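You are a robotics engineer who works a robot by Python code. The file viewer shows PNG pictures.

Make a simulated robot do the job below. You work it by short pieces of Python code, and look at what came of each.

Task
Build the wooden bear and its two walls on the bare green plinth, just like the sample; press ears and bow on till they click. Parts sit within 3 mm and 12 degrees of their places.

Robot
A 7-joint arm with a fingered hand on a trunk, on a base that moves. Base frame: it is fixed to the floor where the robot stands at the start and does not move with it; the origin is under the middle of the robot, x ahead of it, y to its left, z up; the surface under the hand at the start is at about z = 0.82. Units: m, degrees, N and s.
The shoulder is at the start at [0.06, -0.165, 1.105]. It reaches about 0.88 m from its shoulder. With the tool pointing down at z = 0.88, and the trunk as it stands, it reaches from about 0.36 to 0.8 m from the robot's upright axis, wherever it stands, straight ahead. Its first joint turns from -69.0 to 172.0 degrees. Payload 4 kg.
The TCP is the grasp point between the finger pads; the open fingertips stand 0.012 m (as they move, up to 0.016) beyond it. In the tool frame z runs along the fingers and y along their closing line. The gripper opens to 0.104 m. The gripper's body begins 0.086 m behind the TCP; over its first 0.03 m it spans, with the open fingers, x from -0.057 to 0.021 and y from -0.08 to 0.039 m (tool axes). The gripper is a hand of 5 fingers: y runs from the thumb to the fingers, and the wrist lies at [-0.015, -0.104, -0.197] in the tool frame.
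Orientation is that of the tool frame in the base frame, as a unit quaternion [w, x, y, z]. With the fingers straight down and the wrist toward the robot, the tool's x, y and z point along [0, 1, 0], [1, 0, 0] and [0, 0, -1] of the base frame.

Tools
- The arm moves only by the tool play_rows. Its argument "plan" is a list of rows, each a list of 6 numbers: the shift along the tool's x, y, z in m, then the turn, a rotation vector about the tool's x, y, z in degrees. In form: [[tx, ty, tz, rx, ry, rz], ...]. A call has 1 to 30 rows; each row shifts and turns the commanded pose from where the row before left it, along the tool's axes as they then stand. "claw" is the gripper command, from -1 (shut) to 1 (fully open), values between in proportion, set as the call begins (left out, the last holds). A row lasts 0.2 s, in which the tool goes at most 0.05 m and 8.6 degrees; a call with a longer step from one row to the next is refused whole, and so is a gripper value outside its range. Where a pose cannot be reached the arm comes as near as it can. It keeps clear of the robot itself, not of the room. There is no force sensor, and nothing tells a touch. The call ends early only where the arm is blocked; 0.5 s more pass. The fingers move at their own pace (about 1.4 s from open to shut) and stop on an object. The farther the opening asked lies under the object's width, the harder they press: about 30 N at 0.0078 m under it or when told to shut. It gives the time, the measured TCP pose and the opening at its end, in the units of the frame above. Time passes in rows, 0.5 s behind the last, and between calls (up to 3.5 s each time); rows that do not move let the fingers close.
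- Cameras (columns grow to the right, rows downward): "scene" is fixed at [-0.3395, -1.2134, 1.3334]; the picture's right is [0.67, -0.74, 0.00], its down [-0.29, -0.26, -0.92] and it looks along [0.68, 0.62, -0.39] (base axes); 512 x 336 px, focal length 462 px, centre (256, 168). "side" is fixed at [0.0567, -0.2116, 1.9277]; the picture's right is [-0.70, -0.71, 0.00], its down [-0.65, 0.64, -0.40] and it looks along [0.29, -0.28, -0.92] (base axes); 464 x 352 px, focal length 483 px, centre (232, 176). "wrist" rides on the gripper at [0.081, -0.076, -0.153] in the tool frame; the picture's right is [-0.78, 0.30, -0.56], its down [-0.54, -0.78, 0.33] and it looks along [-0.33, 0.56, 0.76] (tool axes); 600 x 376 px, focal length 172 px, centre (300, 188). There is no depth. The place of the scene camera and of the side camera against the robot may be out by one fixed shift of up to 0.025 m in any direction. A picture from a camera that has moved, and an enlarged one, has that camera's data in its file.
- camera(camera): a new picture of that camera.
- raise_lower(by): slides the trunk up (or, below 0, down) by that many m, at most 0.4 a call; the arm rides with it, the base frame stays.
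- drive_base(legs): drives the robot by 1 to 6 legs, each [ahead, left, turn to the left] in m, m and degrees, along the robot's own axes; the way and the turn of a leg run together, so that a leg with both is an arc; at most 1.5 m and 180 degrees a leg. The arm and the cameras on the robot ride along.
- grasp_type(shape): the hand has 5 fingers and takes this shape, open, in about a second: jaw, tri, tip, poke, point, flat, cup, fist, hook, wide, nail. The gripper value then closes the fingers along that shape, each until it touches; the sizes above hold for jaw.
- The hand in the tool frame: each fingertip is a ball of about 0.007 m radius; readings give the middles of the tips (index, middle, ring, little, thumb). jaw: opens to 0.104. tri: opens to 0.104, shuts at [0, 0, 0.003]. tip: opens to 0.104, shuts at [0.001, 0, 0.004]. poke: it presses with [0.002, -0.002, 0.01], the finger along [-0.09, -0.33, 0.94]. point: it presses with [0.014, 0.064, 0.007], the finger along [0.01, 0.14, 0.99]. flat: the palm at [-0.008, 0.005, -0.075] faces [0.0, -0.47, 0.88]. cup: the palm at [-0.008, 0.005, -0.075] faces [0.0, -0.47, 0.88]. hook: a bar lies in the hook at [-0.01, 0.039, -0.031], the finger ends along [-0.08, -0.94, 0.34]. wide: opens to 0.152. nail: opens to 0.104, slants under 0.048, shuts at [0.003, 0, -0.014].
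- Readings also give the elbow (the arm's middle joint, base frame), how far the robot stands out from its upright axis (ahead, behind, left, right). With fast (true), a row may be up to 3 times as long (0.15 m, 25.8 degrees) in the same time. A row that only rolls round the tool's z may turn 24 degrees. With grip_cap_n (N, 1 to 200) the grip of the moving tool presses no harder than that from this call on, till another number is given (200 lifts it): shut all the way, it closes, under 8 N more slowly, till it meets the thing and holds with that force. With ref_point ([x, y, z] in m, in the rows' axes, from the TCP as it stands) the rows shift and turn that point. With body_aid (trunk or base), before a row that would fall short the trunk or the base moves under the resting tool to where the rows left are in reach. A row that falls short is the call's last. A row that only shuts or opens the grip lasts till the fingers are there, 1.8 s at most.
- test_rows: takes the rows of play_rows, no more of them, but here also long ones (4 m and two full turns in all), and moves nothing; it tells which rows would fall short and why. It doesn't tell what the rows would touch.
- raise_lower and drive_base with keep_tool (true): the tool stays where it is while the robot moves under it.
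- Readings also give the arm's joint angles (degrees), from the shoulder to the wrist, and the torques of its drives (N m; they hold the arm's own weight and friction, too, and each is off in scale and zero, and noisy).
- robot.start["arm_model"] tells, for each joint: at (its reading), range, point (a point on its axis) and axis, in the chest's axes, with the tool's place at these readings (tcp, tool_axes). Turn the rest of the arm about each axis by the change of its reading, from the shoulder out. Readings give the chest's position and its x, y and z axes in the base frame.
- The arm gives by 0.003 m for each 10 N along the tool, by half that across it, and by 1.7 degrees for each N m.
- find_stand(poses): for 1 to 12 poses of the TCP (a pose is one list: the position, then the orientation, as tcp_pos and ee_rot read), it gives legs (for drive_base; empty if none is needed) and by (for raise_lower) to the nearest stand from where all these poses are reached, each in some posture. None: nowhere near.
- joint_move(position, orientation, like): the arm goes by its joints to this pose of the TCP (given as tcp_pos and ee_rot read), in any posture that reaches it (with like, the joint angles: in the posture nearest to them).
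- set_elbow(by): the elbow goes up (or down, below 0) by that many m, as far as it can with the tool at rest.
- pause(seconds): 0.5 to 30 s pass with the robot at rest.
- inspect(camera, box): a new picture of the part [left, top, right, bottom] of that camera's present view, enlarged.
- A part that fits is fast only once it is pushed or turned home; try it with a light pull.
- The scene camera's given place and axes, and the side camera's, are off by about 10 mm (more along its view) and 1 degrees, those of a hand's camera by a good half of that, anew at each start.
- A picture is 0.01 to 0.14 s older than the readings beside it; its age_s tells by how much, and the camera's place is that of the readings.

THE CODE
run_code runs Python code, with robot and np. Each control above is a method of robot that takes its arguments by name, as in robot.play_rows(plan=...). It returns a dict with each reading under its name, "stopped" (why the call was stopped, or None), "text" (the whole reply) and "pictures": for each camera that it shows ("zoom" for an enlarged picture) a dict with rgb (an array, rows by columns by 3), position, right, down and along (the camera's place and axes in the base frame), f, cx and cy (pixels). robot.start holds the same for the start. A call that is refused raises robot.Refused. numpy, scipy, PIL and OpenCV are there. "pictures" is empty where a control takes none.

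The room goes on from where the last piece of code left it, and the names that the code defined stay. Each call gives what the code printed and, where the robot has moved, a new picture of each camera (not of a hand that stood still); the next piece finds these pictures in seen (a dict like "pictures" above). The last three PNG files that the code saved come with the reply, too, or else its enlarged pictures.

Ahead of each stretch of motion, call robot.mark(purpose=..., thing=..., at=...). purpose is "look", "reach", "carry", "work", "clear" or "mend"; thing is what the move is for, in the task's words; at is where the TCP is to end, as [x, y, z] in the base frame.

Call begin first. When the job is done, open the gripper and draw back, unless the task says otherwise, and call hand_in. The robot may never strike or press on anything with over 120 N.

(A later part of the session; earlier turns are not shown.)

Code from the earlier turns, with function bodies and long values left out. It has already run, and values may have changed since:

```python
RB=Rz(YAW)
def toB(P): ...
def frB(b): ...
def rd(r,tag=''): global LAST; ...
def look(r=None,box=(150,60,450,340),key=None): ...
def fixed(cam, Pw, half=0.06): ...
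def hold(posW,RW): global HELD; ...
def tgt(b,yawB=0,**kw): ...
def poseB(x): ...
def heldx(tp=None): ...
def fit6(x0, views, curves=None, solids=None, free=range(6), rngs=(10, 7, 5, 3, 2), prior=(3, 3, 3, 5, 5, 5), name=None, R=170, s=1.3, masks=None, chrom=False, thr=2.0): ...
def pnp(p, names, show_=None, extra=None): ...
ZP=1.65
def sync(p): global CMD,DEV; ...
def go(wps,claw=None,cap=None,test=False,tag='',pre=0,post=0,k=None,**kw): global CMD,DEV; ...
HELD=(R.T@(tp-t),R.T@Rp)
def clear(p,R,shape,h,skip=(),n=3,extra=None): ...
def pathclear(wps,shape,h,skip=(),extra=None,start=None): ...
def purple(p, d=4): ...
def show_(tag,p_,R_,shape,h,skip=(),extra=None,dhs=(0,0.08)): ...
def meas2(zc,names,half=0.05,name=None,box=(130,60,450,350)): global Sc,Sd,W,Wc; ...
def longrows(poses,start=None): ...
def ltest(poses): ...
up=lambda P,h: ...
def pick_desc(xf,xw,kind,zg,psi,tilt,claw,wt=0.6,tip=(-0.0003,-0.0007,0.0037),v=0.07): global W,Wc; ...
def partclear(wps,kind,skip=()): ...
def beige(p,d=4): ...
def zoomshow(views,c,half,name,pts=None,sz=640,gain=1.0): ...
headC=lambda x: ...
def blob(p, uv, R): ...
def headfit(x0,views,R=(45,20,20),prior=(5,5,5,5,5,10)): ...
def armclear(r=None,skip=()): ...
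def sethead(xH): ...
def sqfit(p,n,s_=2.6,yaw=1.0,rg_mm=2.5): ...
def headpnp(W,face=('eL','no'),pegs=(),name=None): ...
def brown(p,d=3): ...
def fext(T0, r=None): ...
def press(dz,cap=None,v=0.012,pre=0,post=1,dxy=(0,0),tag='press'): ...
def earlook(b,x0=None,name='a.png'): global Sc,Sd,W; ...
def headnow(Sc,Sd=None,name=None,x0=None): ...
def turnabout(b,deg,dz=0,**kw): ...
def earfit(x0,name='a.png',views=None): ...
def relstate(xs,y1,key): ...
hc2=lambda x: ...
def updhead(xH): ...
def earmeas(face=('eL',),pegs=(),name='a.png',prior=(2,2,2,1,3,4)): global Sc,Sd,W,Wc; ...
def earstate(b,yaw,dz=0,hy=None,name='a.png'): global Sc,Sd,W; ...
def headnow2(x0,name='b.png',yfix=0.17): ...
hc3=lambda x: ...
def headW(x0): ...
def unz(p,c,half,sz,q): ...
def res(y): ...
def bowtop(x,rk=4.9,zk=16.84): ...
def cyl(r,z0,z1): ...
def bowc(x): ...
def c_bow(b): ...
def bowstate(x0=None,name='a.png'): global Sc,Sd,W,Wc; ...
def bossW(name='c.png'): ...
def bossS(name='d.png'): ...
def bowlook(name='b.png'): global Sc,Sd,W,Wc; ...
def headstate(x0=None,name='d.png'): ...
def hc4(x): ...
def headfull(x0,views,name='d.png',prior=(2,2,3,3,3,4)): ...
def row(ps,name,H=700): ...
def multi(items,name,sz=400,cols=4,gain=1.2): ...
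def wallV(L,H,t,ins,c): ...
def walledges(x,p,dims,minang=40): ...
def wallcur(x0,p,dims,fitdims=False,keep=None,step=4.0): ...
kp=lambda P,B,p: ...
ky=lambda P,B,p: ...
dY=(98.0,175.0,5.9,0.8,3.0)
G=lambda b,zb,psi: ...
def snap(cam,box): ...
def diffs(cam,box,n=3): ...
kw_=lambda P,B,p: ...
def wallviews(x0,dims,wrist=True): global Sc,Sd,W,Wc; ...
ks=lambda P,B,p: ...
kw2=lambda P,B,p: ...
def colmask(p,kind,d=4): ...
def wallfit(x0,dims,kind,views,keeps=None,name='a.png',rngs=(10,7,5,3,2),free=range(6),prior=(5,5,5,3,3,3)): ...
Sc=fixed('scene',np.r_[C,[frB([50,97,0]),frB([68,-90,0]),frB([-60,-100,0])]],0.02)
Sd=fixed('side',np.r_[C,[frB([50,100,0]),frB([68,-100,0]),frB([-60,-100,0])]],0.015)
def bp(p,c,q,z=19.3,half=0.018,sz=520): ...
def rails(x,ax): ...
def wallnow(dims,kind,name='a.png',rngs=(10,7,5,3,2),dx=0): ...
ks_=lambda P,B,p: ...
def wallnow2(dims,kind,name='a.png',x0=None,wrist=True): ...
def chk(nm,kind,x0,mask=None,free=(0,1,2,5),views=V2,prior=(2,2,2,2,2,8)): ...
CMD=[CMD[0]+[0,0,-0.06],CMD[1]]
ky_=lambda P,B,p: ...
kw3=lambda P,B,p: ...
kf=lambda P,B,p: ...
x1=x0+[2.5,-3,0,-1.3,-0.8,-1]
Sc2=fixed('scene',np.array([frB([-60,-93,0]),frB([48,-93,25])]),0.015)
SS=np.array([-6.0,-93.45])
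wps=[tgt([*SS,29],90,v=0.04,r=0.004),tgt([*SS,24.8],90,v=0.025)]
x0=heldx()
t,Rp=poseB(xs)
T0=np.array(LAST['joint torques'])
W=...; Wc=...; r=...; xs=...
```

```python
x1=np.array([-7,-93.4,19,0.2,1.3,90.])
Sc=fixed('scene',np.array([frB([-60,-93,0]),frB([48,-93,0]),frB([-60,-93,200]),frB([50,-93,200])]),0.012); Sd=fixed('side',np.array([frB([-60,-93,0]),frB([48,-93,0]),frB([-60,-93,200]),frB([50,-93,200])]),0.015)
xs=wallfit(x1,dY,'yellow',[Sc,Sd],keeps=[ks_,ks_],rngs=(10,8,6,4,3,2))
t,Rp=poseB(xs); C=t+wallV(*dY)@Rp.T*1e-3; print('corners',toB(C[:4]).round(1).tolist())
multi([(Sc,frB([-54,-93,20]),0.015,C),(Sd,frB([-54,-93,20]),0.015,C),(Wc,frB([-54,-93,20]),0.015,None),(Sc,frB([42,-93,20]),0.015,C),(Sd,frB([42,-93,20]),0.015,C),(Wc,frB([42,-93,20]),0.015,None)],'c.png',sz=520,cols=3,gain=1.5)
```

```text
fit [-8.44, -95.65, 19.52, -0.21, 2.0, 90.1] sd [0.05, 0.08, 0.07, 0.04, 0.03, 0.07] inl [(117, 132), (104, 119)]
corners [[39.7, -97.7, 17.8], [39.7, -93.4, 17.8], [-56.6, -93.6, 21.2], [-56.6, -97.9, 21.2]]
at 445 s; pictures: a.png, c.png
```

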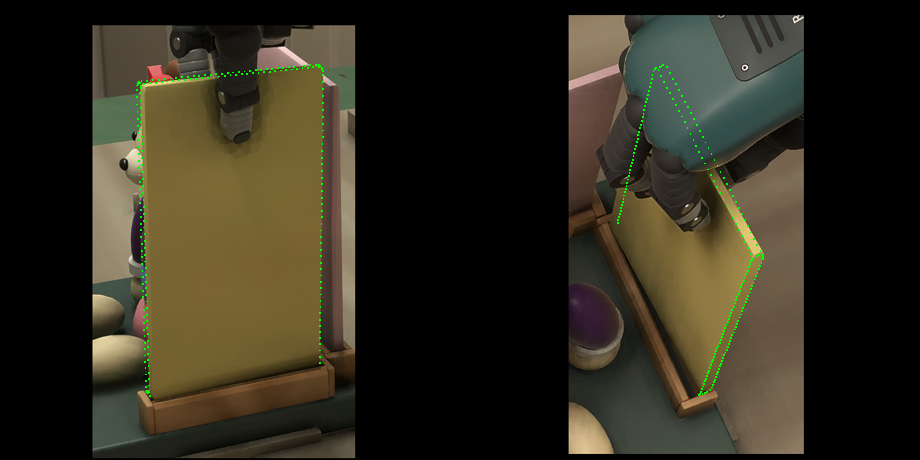

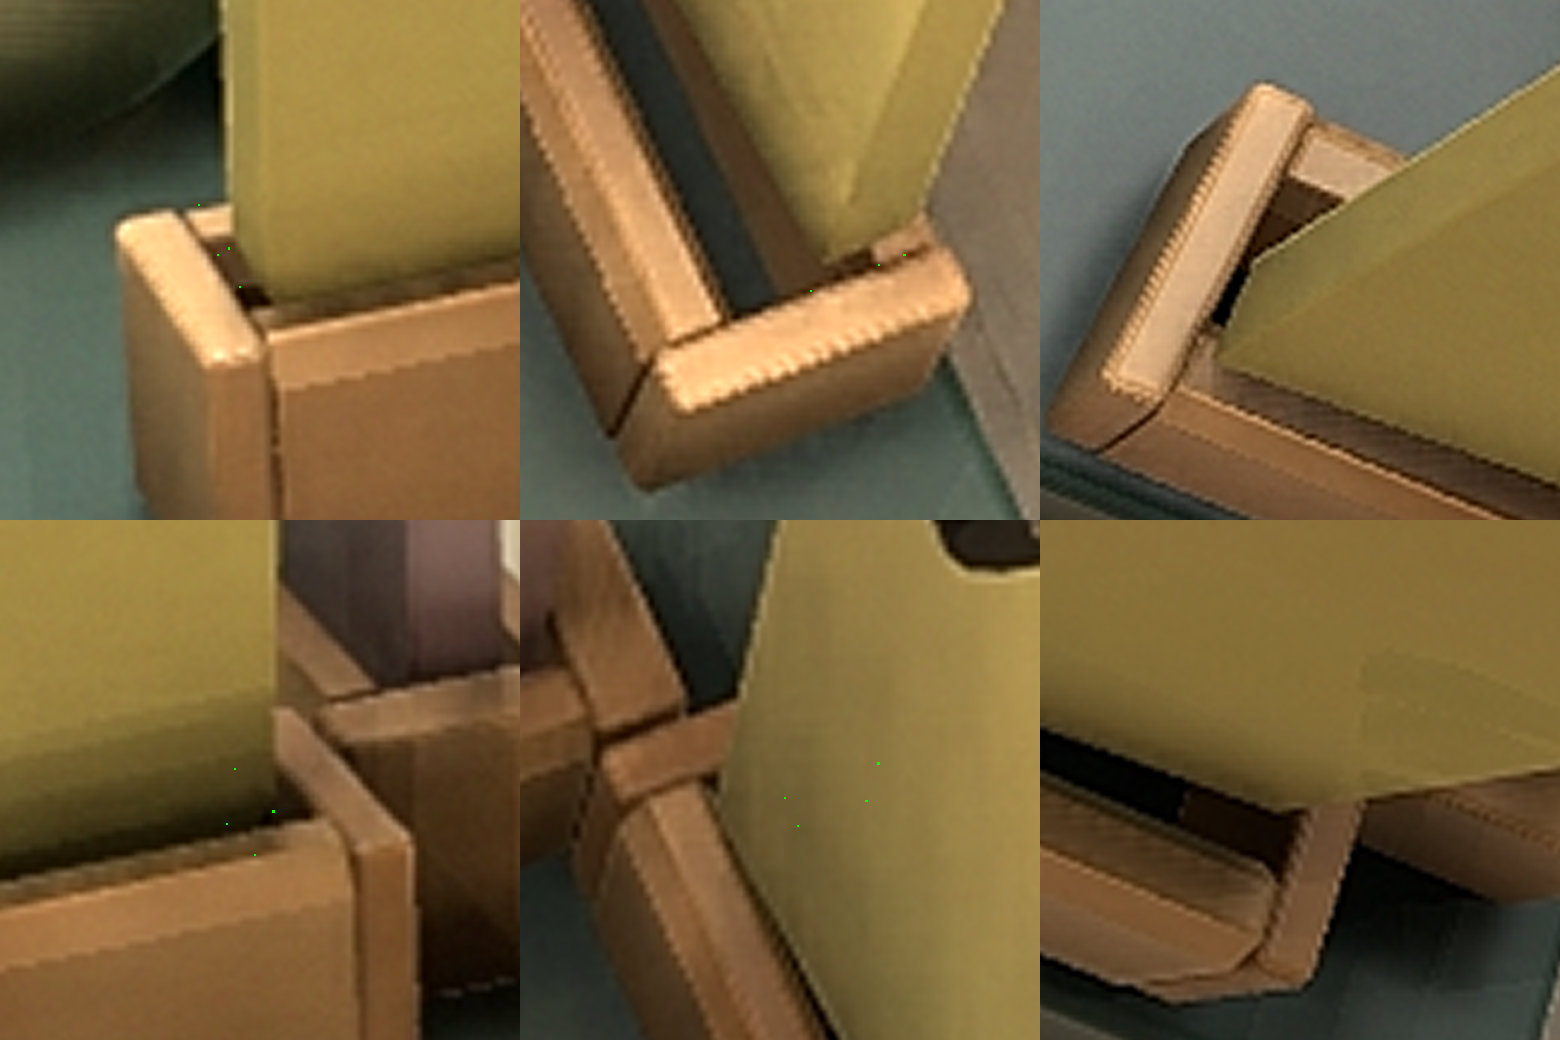

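```python
print((np.array(r['fingertips'])*1e3).round(1)[[0,1,4]].tolist())
for yaw in(93,95,97):
    x1=np.array([-6,-94,19.5,0,0.9,yaw]); xs=wallfit(x1,dY,'yellow',[Sc,Sd],keeps=[lambda P,B,p:B[:,2]>19]*2,rngs=(10,8,6,4,3,2),name='a.png' if yaw==95 else None)
    if yaw==95: xs95=xs
xs=xs95
xw=wallfit(xs,dY,'yellow',[Wc],rngs=(12,10,7,4,3,2),name='b.png',free=[0,1,3,4,5])
t,Rp=poseB(xs); C=t+wallV(*dY)@Rp.T*1e-3; print('corners',toB(C[:4]).round(1).tolist()); print('held says',heldx().round(2))
```

```text
[[10.2, 3.9, 4.2], [-10.2, 5.6, 2.9], [-1.9, -8.0, 2.0]]
   fit [-6.89, -94.59, 18.37, -0.31, 1.94, 93.34] sd [0.05, 0.04, 0.05, 0.03, 0.02, 0.05] inl [(186, 218), (161, 174)]
   fit [-6.89, -94.59, 18.37, -0.31, 1.94, 93.34] sd [0.05, 0.04, 0.05, 0.03, 0.02, 0.05] inl [(186, 218), (161, 174)]
   fit [-8.27, -98.51, 19.53, -0.38, 2.01, 93.9] sd [0.05, 0.08, 0.04, 0.04, 0.03, 0.06] inl [(199, 213), (77, 90)]
   fit [-7.81, -94.9, 18.37, -0.13, 1.85, 93.34] sd [0.06, 0.03, 0.01, 0.02, 0.04] inl [(177, 193)]
corners [[41.3, -93.9, 16.7], [41.1, -89.6, 16.7], [-55.1, -95.2, 20.0], [-54.9, -99.5, 20.0]]
held says [ -3.83 -93.54  12.08   0.21  -0.27  89.95]
at 445 s; pictures: a.png, b.png
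```

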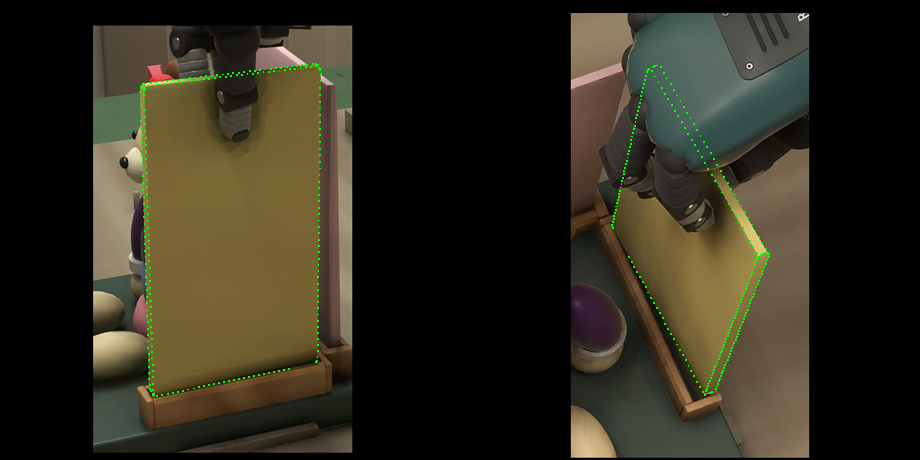

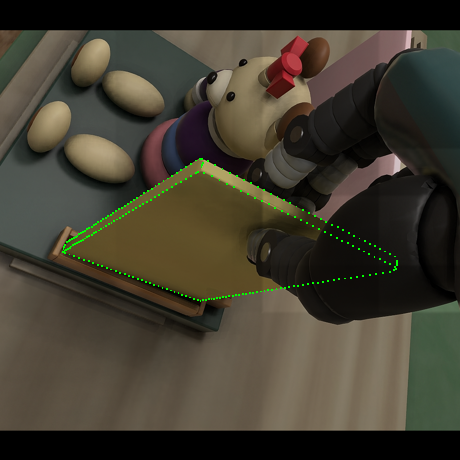

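```python
robot.mark(purpose='mend',thing='yellow wall',at=(CMD[0]+[0,0,0.008]).tolist())
hold(*poseB(xs))
r=go([dict(p=CMD[0]+[0,0,0.0105],v=0.025)],tag='lift',k=0,post=1); print(fext(T0)); print((np.array(r['fingertips'])*1e3).round(1)[[0,1,4]].tolist())
def ynow(name='a.png',zmin=19,alts=(0,)):
    global W,Wc,Sc,Sd
    W=look(box=(190,150,400,300)); Wc=pnp(W,[]); sync(Wc); x0=heldx(); print('   held',x0.round(2))
    Sc=fixed('scene',np.array([frB([-60,-93,0]),frB([48,-93,0]),frB([-60,-93,205]),frB([50,-93,205])]),0.012); Sd=fixed('side',np.array([frB([-60,-93,0]),frB([48,-93,0]),frB([-60,-93,205]),frB([50,-93,205])]),0.015)
    kz=lambda P,B,p:B[:,2]>zmin
    xw=wallfit(x0,dY,'yellow',[Wc],keeps=[kz],rngs=(24,16,12,8,5,3,2),name='b.png',free=[0,1,3,4,5])
    xw[2]=max(xw[2],ZP)
    xs=wallfit(xw,dY,'yellow',[Sc,Sd],keeps=[kz,kz],rngs=(10,8,6,4,3,2),name=name)
    t,Rp=poseB(xs); print('   corners',toB(t+wallV(*dY)[:4]@Rp.T*1e-3).round(1).tolist(),'centre',toB(t+Rp@[0,0,0.0875]).round(2)); return xs,xw
xs,xw=ynow()
```

```text
lift (4 rows) t 446.0 tcp [0.2148, -0.5774, 1.0387] B [ -6.1 -90.8 179.1] q [-0.002, 0.222, 0.975, 0.009] w 0.0017 stopped None
   j [-17.0, 56.1, 31.0, 101.8, 95.0, -91.1, -65.6] elbowB [-301. -267.  301.] tq [6.45, 16.2, 7.45, 2.94, 0.73, 0.28, -0.09]
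   read-cmd mm(B) [-0.3  2.2 -2. ] deg(B) [-0.18  0.25 -0.08]
[ 0.7 -0.5 -0.3]
[[8.7, 3.1, 4.2], [-10.2, 5.6, 2.9], [-1.8, -7.2, 2.0]]
   pnp [] shift [0. 0. 0.] [0. 0. 0.] res px None
   seen-cmd mm(B) [-0.53  1.69 -1.81] deg(B) [-0.19  0.21  0.02]
   held [ -7.97 -93.41  27.08  -0.5    2.15  93.36]
   fit [-7.63, -99.01, 27.08, -2.38, 1.48, 93.19] sd [0.06, 0.04, 0.02, 0.02, 0.05] inl [(169, 194)]
   fit [-7.06, -99.71, 25.29, -2.54, 1.52, 93.11] sd [0.05, 0.05, 0.04, 0.03, 0.02, 0.05] inl [(212, 238), (162, 171)]
   corners [[41.2, -99.3, 24.0], [40.9, -95.0, 23.8], [-55.3, -100.2, 26.6], [-55.0, -104.4, 26.8]] centre [ -4.74 -95.83 112.68]
at 446 s; pictures: scene, wrist, side, b.png, a.png
```

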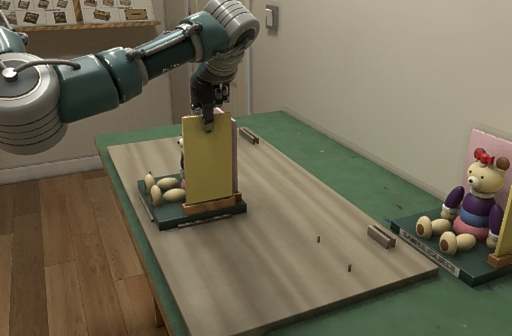

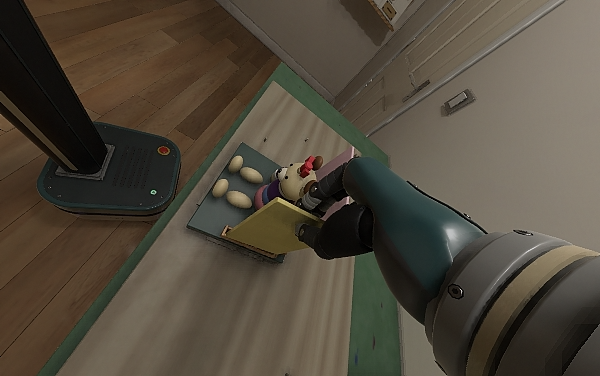

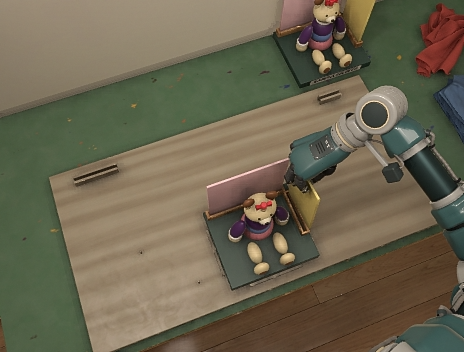

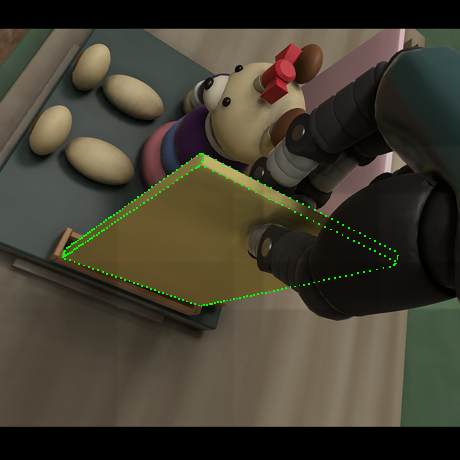

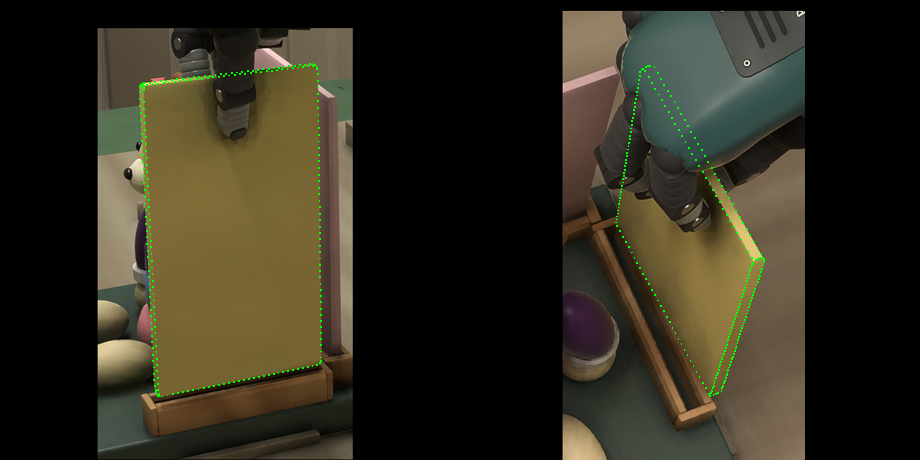

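```python
hold(*poseB(xs))
wps=[tgt([*SS,24.0],90,v=0.015)]
pathclear(wps,'tri',8,skip=('yw',))
r=go(wps,tag='centre',post=1); print((np.array(r['fingertips'])*1e3).round(1)[[0,1,4]].tolist())
xs,xw=ynow()
```

```text
path [('EarR', (33.1, np.float64(0.0))), ('pw', (38.3, np.float64(0.0))), ('Head', (41.8, np.float64(0.0))), ('bow', (45.9, np.float64(0.0)))]
centre (4 rows) t 447.0 tcp [0.2119, -0.5775, 1.0386] B [ -8.7 -92.  179. ] q [0.015, 0.246, 0.969, 0.027] w 0.0016 stopped None
   j [-19.1, 53.0, 34.9, 103.2, 94.6, -89.9, -65.0] elbowB [-313. -265.  289.] tq [5.33, 15.84, 7.35, 3.16, 0.74, 0.3, -0.06]
   read-cmd mm(B) [ 0.6 -0.3  0.8] deg(B) [-0.12  0.1   0.16]
[[8.9, 4.3, 4.2], [-10.2, 5.6, 2.9], [-1.8, -7.2, 2.0]]
   pnp [] shift [0. 0. 0.] [0. 0. 0.] res px None
   seen-cmd mm(B) [-0.34 -0.02  0.77] deg(B) [-0.02  0.15  0.14]
   held [-6.740e+00 -9.351e+01  2.476e+01 -2.000e-02  1.500e-01  9.014e+01]
   fit [-6.93, -92.89, 24.76, -0.22, 0.21, 89.89] sd [0.06, 0.03, 0.02, 0.02, 0.03] inl [(172, 195)]
   fit [-6.6, -93.99, 25.5, -0.27, 0.23, 90.08] sd [0.05, 0.04, 0.03, 0.02, 0.02, 0.05] inl [(223, 237), (169, 173)]
   corners [[41.6, -96.1, 25.3], [41.6, -91.8, 25.3], [-54.8, -91.9, 25.7], [-54.8, -96.2, 25.7]] centre [ -6.25 -93.59 113.  ]
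at 447 s; pictures: scene, wrist, side, b.png, a.png
```

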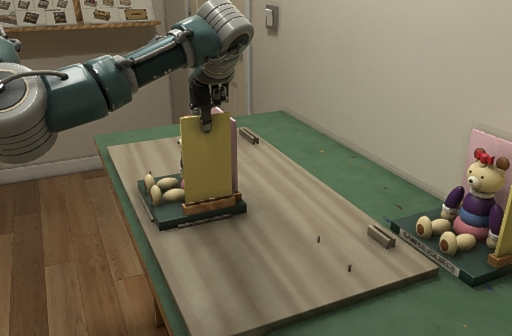

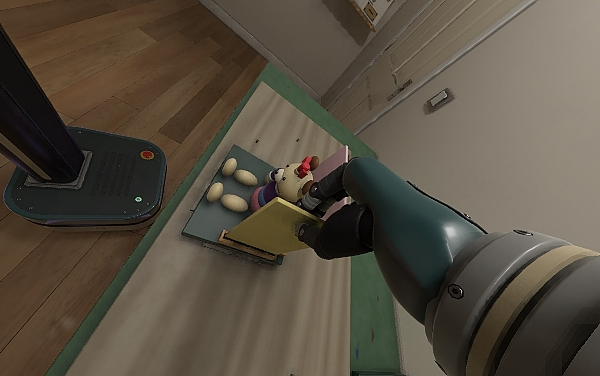

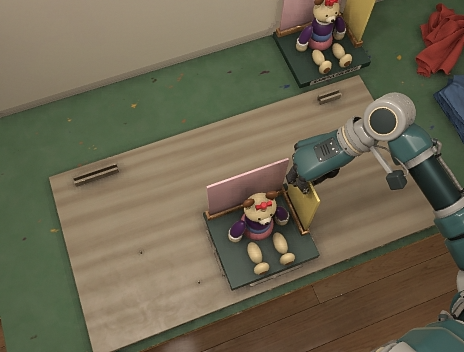

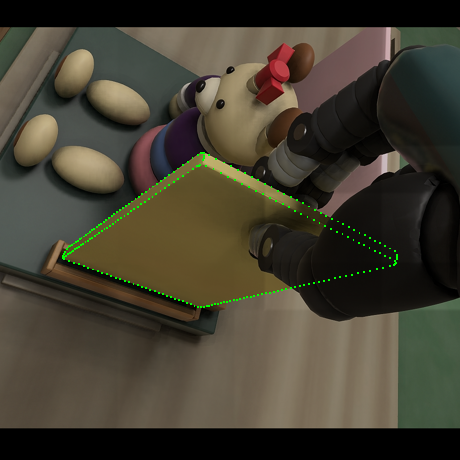

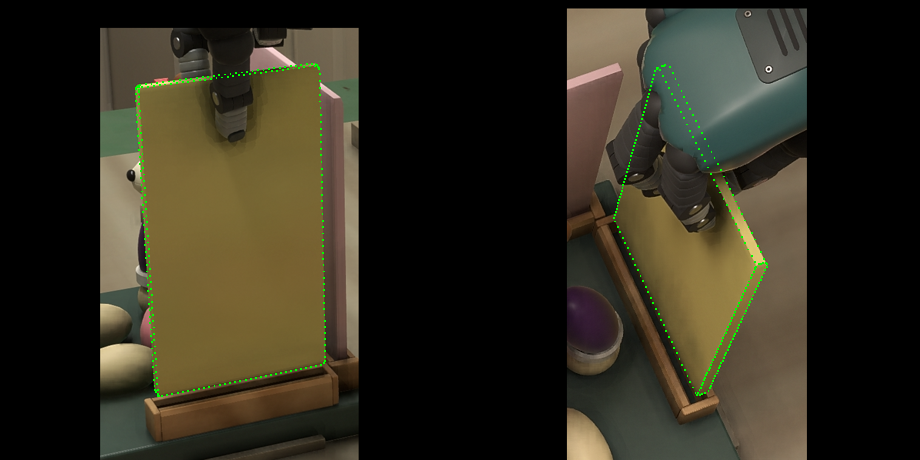

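```python
robot.mark(purpose='carry',thing='yellow wall',at=(CMD[0]+[0,0,-0.024]).tolist())
hold(*poseB(xs)); T0=np.array(LAST['joint torques'])
d=RB@np.array([0.5,0.8,-8.5])*1e-3
r=go([dict(p=CMD[0]+d*[1,1,0.3],v=0.012,r=0.001),dict(p=CMD[0]+d,v=0.015)],tag='dip',k=0,post=0); print(fext(T0)); print((np.array(r['fingertips'])*1e3).round(1)[[0,1,4]].tolist())
xs,xw=ynow(zmin=20.5)
multi([(Sc,frB([-54,-93,20]),0.015,None),(Sd,frB([-54,-93,20]),0.015,None),(Wc,frB([-54,-93,20]),0.015,None),(Sc,frB([42,-93,20]),0.015,None),(Sd,frB([42,-93,20]),0.015,None),(Wc,frB([42,-93,20]),0.015,None)],'c.png',sz=400,cols=3,gain=1.5)
```

```text
dip (4 rows) t 448.1 tcp [0.2132, -0.5766, 1.032] B [ -7.9 -90.7 172.4] q [0.017, 0.248, 0.968, 0.028] w 0.0012 stopped None
   j [-18.8, 52.6, 33.8, 102.6, 94.0, -89.2, -65.8] elbowB [-317. -260.  286.] tq [2.7, 13.75, 5.78, 2.3, 0.03, -0.06, -0.24]
   read-cmd mm(B) [1.3 0.2 2. ] deg(B) [ 0.05 -0.25 -0.23]
[0.1 0.4 6.6]
[[8.0, 3.7, 3.9], [-9.2, 5.3, 2.3], [-0.9, -7.1, 1.6]]
   pnp [] shift [0. 0. 0.] [0. 0. 0.] res px None
   seen-cmd mm(B) [0.54 0.02 2.27] deg(B) [-0.   -0.18 -0.15]
   held [-5.090e+00 -9.319e+01  1.928e+01 -2.700e-01  5.000e-02  8.994e+01]
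   fit [-4.13, -96.7, 19.28, -1.97, -0.64, 86.73] sd [0.06, 0.04, 0.02, 0.02, 0.03] inl [(176, 195)]
   fit [-3.34, -96.72, 19.53, -1.93, -0.63, 86.86] sd [0.05, 0.05, 0.05, 0.02, 0.02, 0.06] inl [(168, 184), (179, 185)]
   corners [[44.7, -101.5, 20.2], [44.9, -97.2, 20.1], [-51.3, -91.9, 18.8], [-51.6, -96.2, 19.0]] centre [ -4.31 -93.77 106.98]
at 448 s; pictures: scene, wrist, side, b.png, a.png, c.png
```

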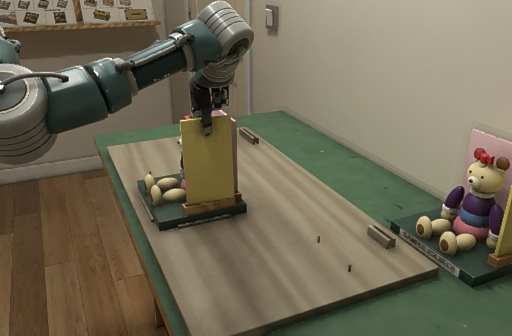

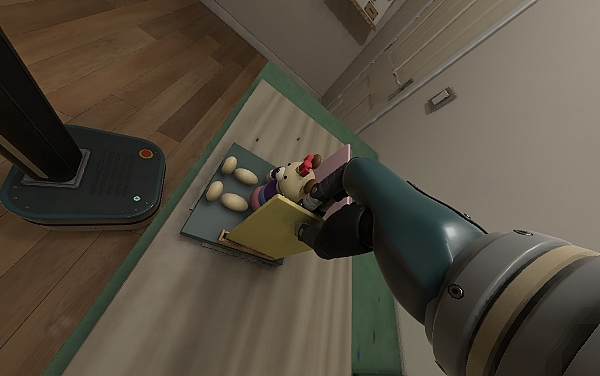

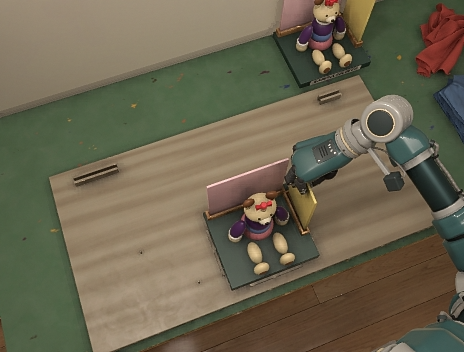

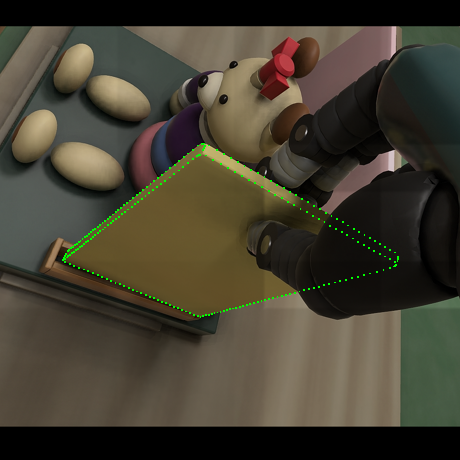

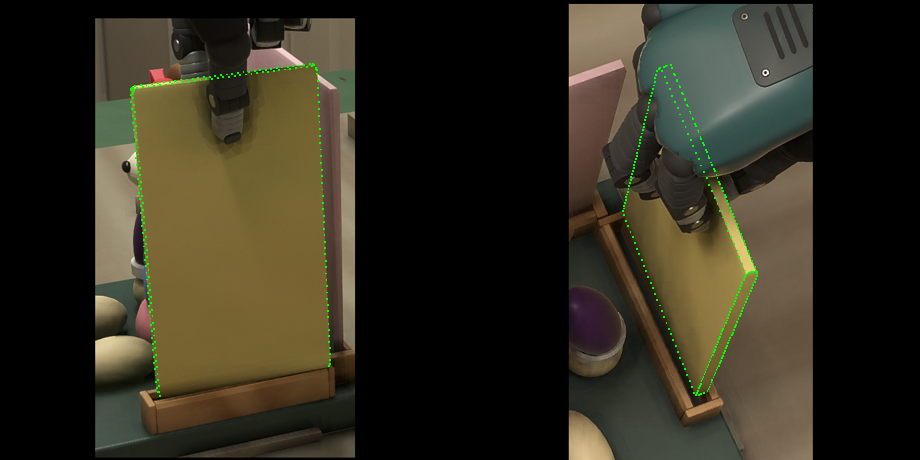

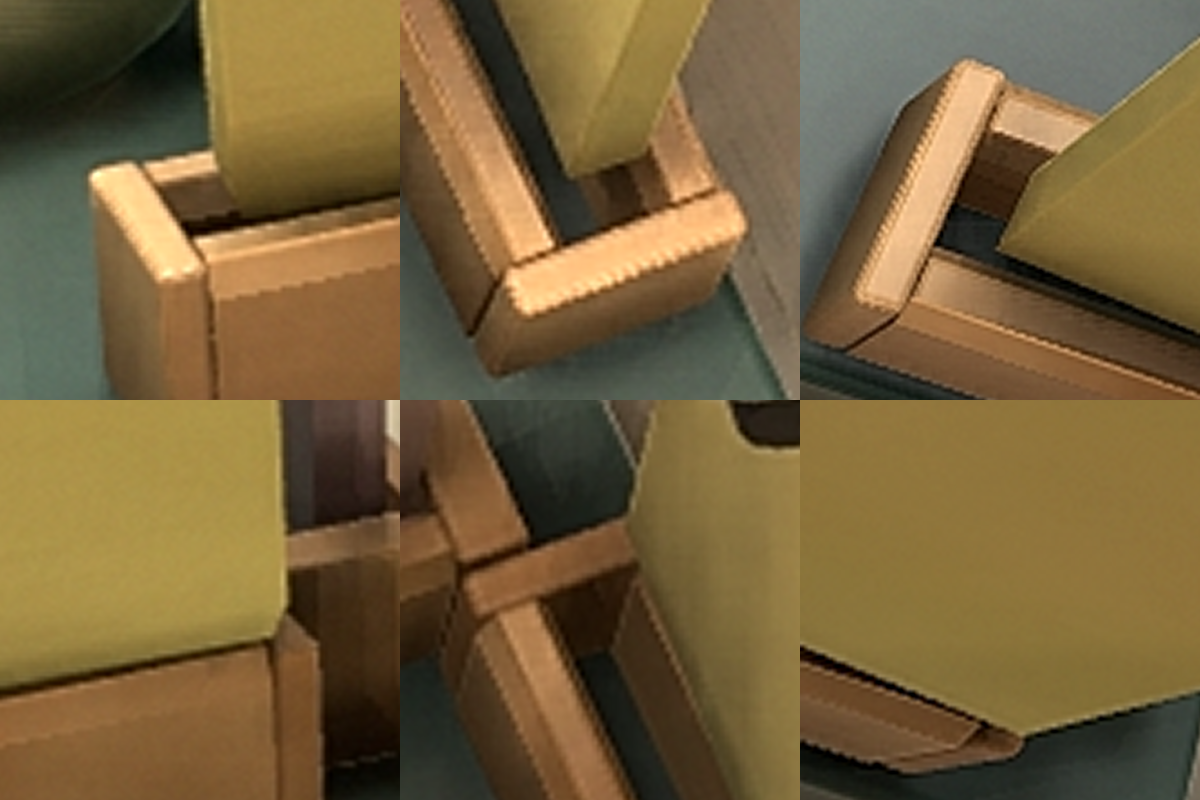

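```python
robot.mark(purpose='mend',thing='yellow wall',at=(CMD[0]+RB@np.array([-9,-4,0])*1e-3).tolist())
hold(*poseB(xs))
FC=np.array([0,48.2,0])*1e-3   # front bottom corner in the wall's frame (wall y points to B -x)
def tgtc(corner,lx,ly,yaw,**kw):
    _,Rp=poseB([0,0,0,lx,ly,yaw]); t=frB(corner)-Rp@FC; R=Rp@HELD[1].T; return dict(p=t-R@HELD[0],R=R,**kw)
t,Rp=poseB(xs); fc=toB(t+Rp@FC); print('front corner',fc.round(2))
wps=[tgtc([fc[0],fc[1],fc[2]],-1.6,-2.6,87.3,v=0.015,r=0.001),tgtc([-52.3,-93.5,fc[2]-1.0],0,-3.8,90,v=0.015)]
pathclear(wps,'tri',8,skip=('yw',))
r=go(wps,tag='pivot',k=0,post=1); print(fext(T0)); print((np.array(r['fingertips'])*1e3).round(1)[[0,1,4]].tolist())
xs,xw=ynow(zmin=20.5)
def ends(): multi([(Sc,frB([-54,-93,20]),0.015,None),(Sd,frB([-54,-93,20]),0.015,None),(Wc,frB([-54,-93,20]),0.015,None),(Sc,frB([42,-93,20]),0.015,None),(Sd,frB([42,-93,20]),0.015,None),(Wc,frB([42,-93,20]),0.015,None)],'c.png',sz=400,cols=3,gain=1.5)
ends()
```

```text
front corner [-51.46 -94.09  18.91]
   path [('EarR', (30.7, np.float64(0.0))), ('pw', (35.3, np.float64(0.0))), ('Head', (38.9, np.float64(0.0))), ('bow', (43.4, np.float64(0.0)))]
pivot (5 rows) t 449.4 tcp [0.203, -0.5754, 1.0309] B [-17.7 -93.5 171.3] q [0.044, 0.218, 0.974, 0.041] w 0.0011 stopped None
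   j [-21.2, 50.1, 37.2, 104.1, 95.2, -90.3, -71.2] elbowB [-332. -260.  280.] tq [5.24, 15.51, 6.76, 3.26, 0.83, 0.4, -0.05]
   read-cmd mm(B) [ 0.2 -0.5 -2.6] deg(B) [0.14 0.1  0.15]
[-0.3 -1.4  1.2]
[[8.0, 3.7, 3.9], [-9.2, 5.3, 2.3], [-0.9, -7.1, 1.6]]
   pnp [] shift [0. 0. 0.] [0. 0. 0.] res px None
   seen-cmd mm(B) [-1.02 -0.39 -2.17] deg(B) [0.07 0.09 0.22]
   held [-5.450e+00 -9.364e+01  1.892e+01  9.000e-02 -3.710e+00  9.022e+01]
   fit [-8.08, -93.05, 18.92, 0.6, -4.06, 88.23] sd [0.13, 0.15, 0.06, 0.05, 0.09] inl [(80, 115)]
   fit [-6.26, -93.97, 18.26, 0.06, -3.7, 89.71] sd [0.04, 0.05, 0.04, 0.03, 0.02, 0.05] inl [(185, 198), (160, 162)]
   corners [[41.8, -96.4, 21.4], [41.8, -92.1, 21.4], [-54.4, -91.6, 15.2], [-54.4, -95.9, 15.1]] centre [-11.91 -94.05 105.58]
at 449 s; pictures: scene, wrist, side, b.png, a.png, c.png
```

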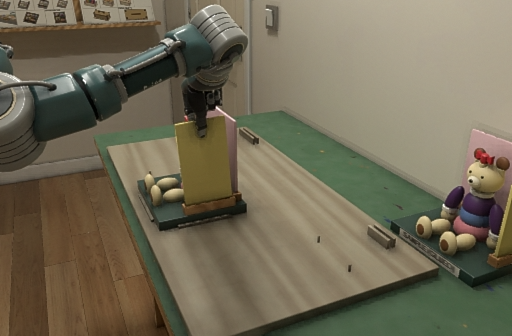

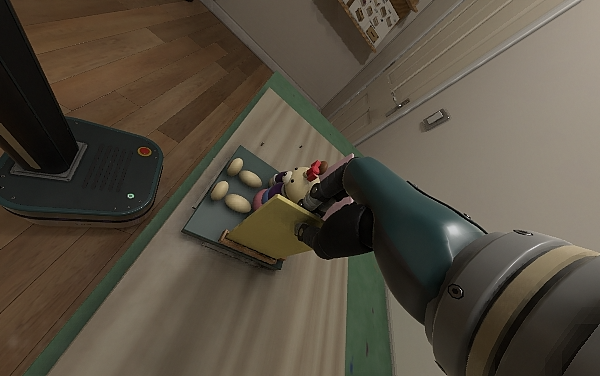

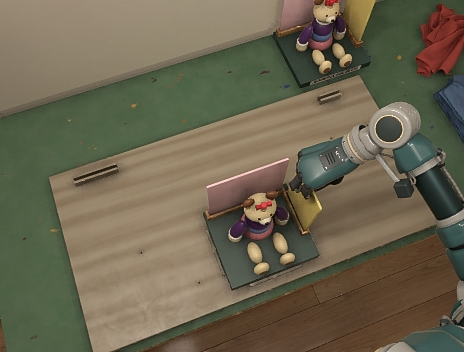

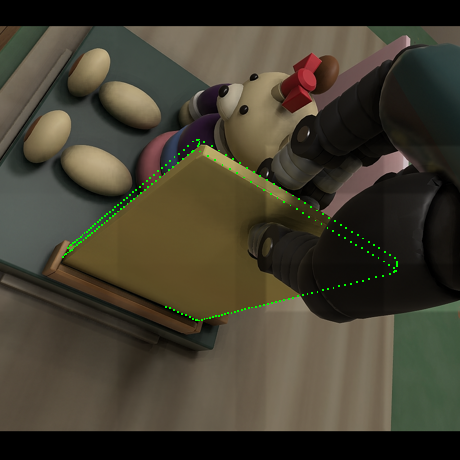

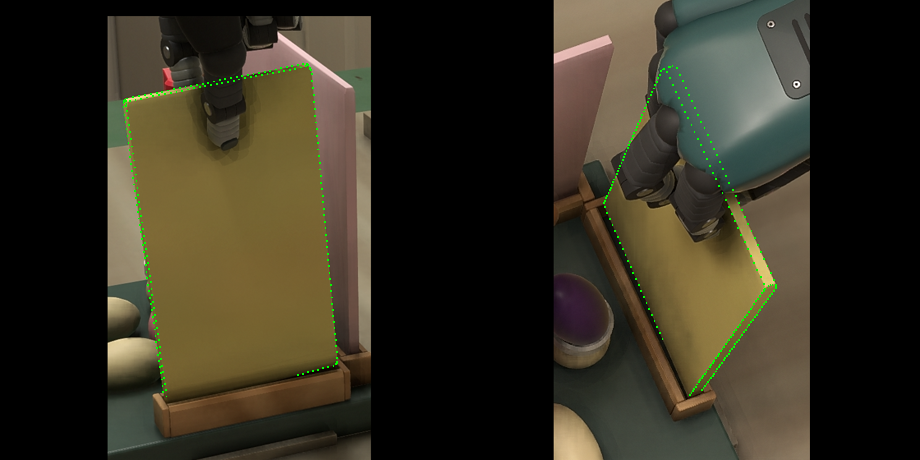

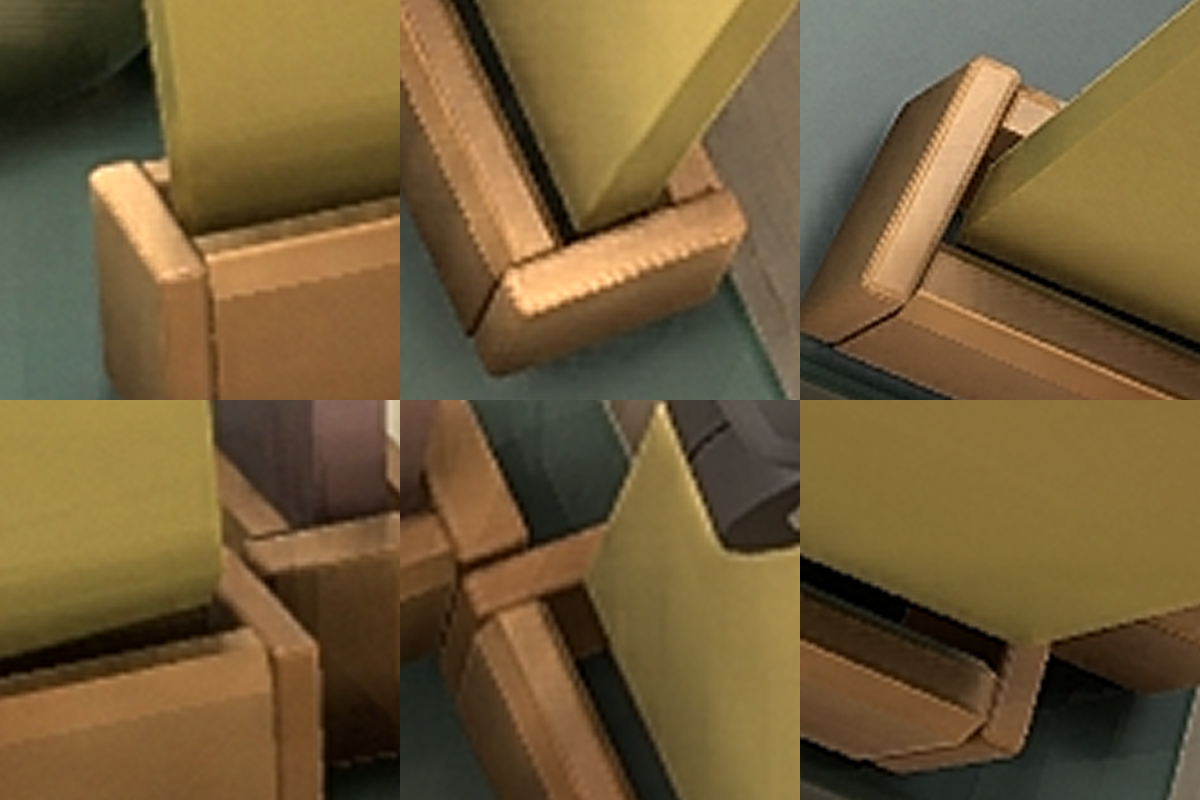

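```python
robot.mark(purpose='carry',thing='yellow wall',at=(CMD[0]+RB@np.array([10,0,-17])*1e-3).tolist())
hold(*poseB(xs))
wps=[tgtc([-54.3,-93.55,11.5],0,-3.5,89.9,v=0.012,r=0.001),tgtc([-54.2,-93.45,8.5],0,-1.5,90,v=0.015)]
r=go(wps,tag='insert',k=0,post=0); print(fext(T0)); print((np.array(r['fingertips'])*1e3).round(1)[[0,1,4]].tolist())
def ynow2(name='a.png',zmin=20.5):
    global W,Wc,Sc,Sd
    W=look(box=(190,150,400,300)); Wc=pnp(W,[]); sync(Wc); x0=heldx(); print('   held',x0.round(2))
    Sc=fixed('scene',np.array([frB([-60,-93,0]),frB([48,-93,0]),frB([-60,-93,205]),frB([50,-93,205])]),0.012); Sd=fixed('side',np.array([frB([-60,-93,0]),frB([48,-93,0]),frB([-60,-93,205]),frB([50,-93,205])]),0.015)
    kz=lambda P,B,p:B[:,2]>zmin; x0[2]=max(x0[2],ZP)
    xs=wallfit(x0,dY,'yellow',[Sc,Sd],keeps=[kz,kz],rngs=(10,8,6,4,3,2),name=name)
    t,Rp=poseB(xs); print('   corners',toB(t+wallV(*dY)[:4]@Rp.T*1e-3).round(1).tolist(),'centre',toB(t+Rp@[0,0,0.0875]).round(2)); return xs
xs=ynow2(); ends()
```

```text
insert (5 rows) t 450.8 tcp [0.2077, -0.5782, 1.0227] B [-12.3 -94.3 163.1] q [0.026, 0.218, 0.975, 0.041] w 0.0011 stopped None
   j [-19.2, 51.4, 34.1, 101.2, 95.4, -90.3, -71.2] elbowB [-319. -259.  283.] tq [5.6, 15.8, 7.12, 3.38, 0.71, 0.39, -0.11]
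   read-cmd mm(B) [ 0.5 -1.5 -0.5] deg(B) [-0.25 -0.16 -0.24]
[-0.5 -0.5  0.5]
[[8.0, 3.7, 3.9], [-9.2, 5.3, 2.3], [-0.9, -7.1, 1.6]]
   pnp [] shift [0. 0. 0.] [0. 0. 0.] res px None
   seen-cmd mm(B) [ 0.11 -1.88 -0.3 ] deg(B) [-0.25 -0.21 -0.26]
   held [ -5.36 -96.03   9.49  -0.26  -1.71  89.75]
   fit [-6.11, -94.93, 11.24, 0.3, -1.62, 87.18] sd [0.07, 0.1, 0.08, 0.05, 0.03, 0.1] inl [(114, 130), (100, 113)]
   corners [[41.9, -99.5, 12.6], [42.1, -95.2, 12.6], [-54.1, -90.4, 9.9], [-54.3, -94.7, 9.9]] centre [ -8.58 -95.39  98.7 ]
at 451 s; pictures: scene, wrist, side, a.png, c.png
```

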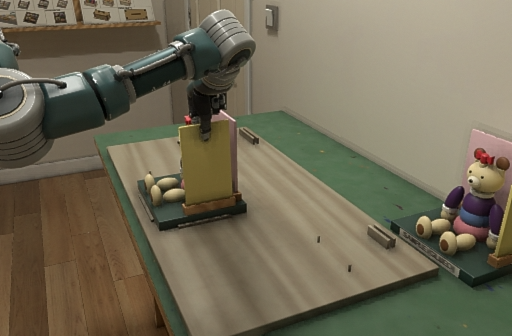

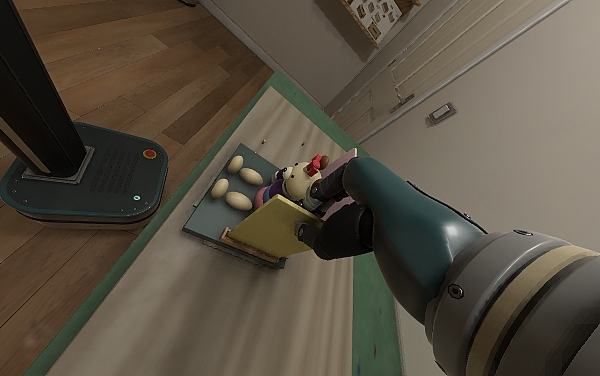

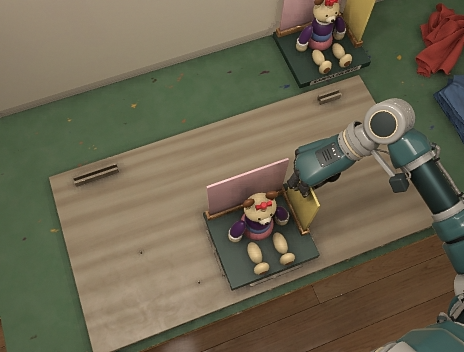

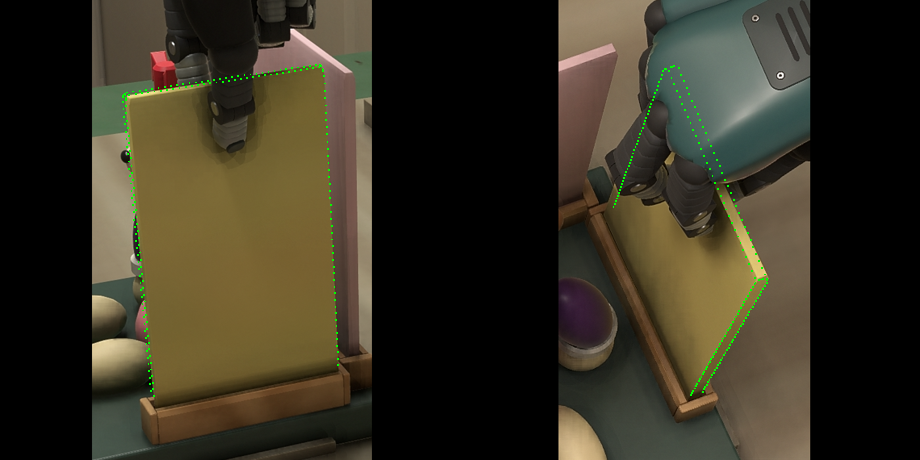

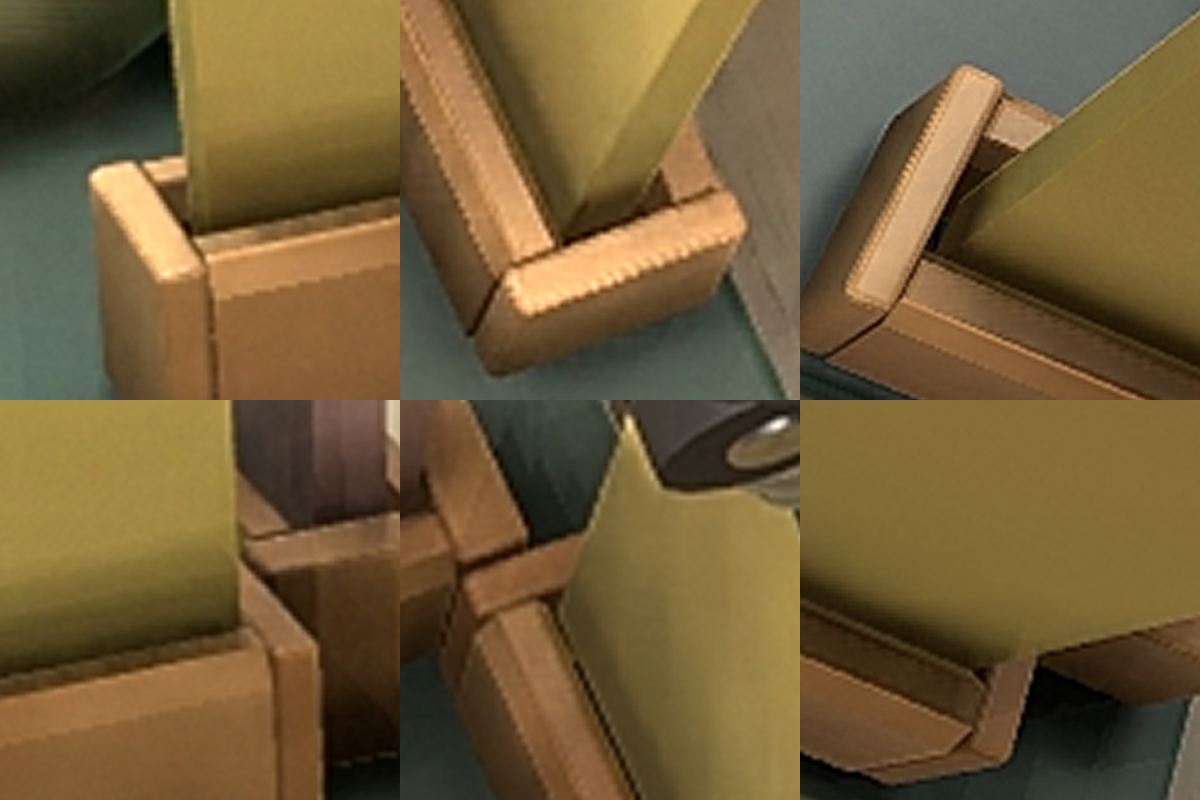

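```python
kz=lambda P,B,p:B[:,2]>20.5
xs=wallfit(np.array([-5.3,-93.5,9.8,0.6,-1.6,90]),dY,'yellow',[Sc,Sd],keeps=[kz,kz],rngs=(6,4,3,2))
t,Rp=poseB(xs); print('   corners',toB(t+wallV(*dY)[:4]@Rp.T*1e-3).round(1).tolist())
if abs(xs[5]-90)<1.2 and abs(xs[1]+93.5)<1.2:
    hold(*poseB(xs))
    r=go([tgt([*SS,5.5],90,v=0.015,r=0.001),tgt([*SS,ZP-0.7],90,v=0.012)],tag='seat',k=0,post=1); print(fext(T0)); print((np.array(r['fingertips'])*1e3).round(1)[[0,1,4]].tolist())
    xs=ynow2(); xs=wallfit(np.r_[SS,ZP,0,0,90],dY,'yellow',[Sc,Sd],keeps=[kz,kz],rngs=(8,6,4,3,2)); ends()
    print(clear(*CMD,'tri',23,n=4,skip=('yw',)))
```

```text
fit [-5.02, -93.81, 10.18, 0.33, -1.61, 89.89] sd [0.05, 0.08, 0.05, 0.04, 0.02, 0.07] inl [(173, 188), (126, 129)]
   corners [[43.2, -96.1, 11.5], [43.2, -91.8, 11.6], [-53.2, -91.6, 8.8], [-53.2, -95.9, 8.8]]
seat (5 rows) t 451.8 tcp [0.2109, -0.5758, 1.0141] B [-10.3 -90.8 154.5] q [0.014, 0.219, 0.975, 0.041] w 0.0 stopped None
   j [-17.8, 52.0, 31.5, 99.4, 95.2, -89.9, -71.1] elbowB [-316. -258.  284.] tq [4.98, 14.96, 6.62, 2.73, 0.43, 0.12, -0.15]
   read-cmd mm(B) [-0.9  2.6  0.3] deg(B) [ 0.09 -0.21 -0.15]
[0.2 0.3 2.6]
[[8.0, 3.7, 3.9], [-8.6, 5.2, 3.0], [-0.9, -7.1, 1.6]]
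   pnp [] shift [0. 0. 0.] [0. 0. 0.] res px None
   seen-cmd mm(B) [-0.84  1.88  0.68] deg(B) [ 0.05 -0.25 -0.08]
   held [-6.170e+00 -9.144e+01  1.650e+00  5.000e-02 -2.500e-01  8.992e+01]
   fit [-7.95, -94.6, 2.85, -0.37, 0.02, 87.58] sd [0.06, 0.1, 0.08, 0.05, 0.03, 0.09] inl [(112, 133), (94, 111)]
   corners [[40.1, -98.8, 2.9], [40.3, -94.5, 2.8], [-56.0, -90.4, 2.8], [-56.2, -94.7, 2.9]] centre [ -7.92 -94.04  90.35]
   fit [-6.67, -93.49, 1.64, -0.42, -0.02, 90.49] sd [0.06, 0.09, 0.05, 0.04, 0.03, 0.07] inl [(168, 188), (120, 125)]
[(12.3, 'EarR', [-9, 36, -8]), (19.9, 'Head', [-9, 36, -8]), (22.8, 'pw', [-41, 23, -41]), (29.0, 'bow', [9, 38, -17])]
at 452 s; pictures: scene, wrist, side, a.png, c.png
```

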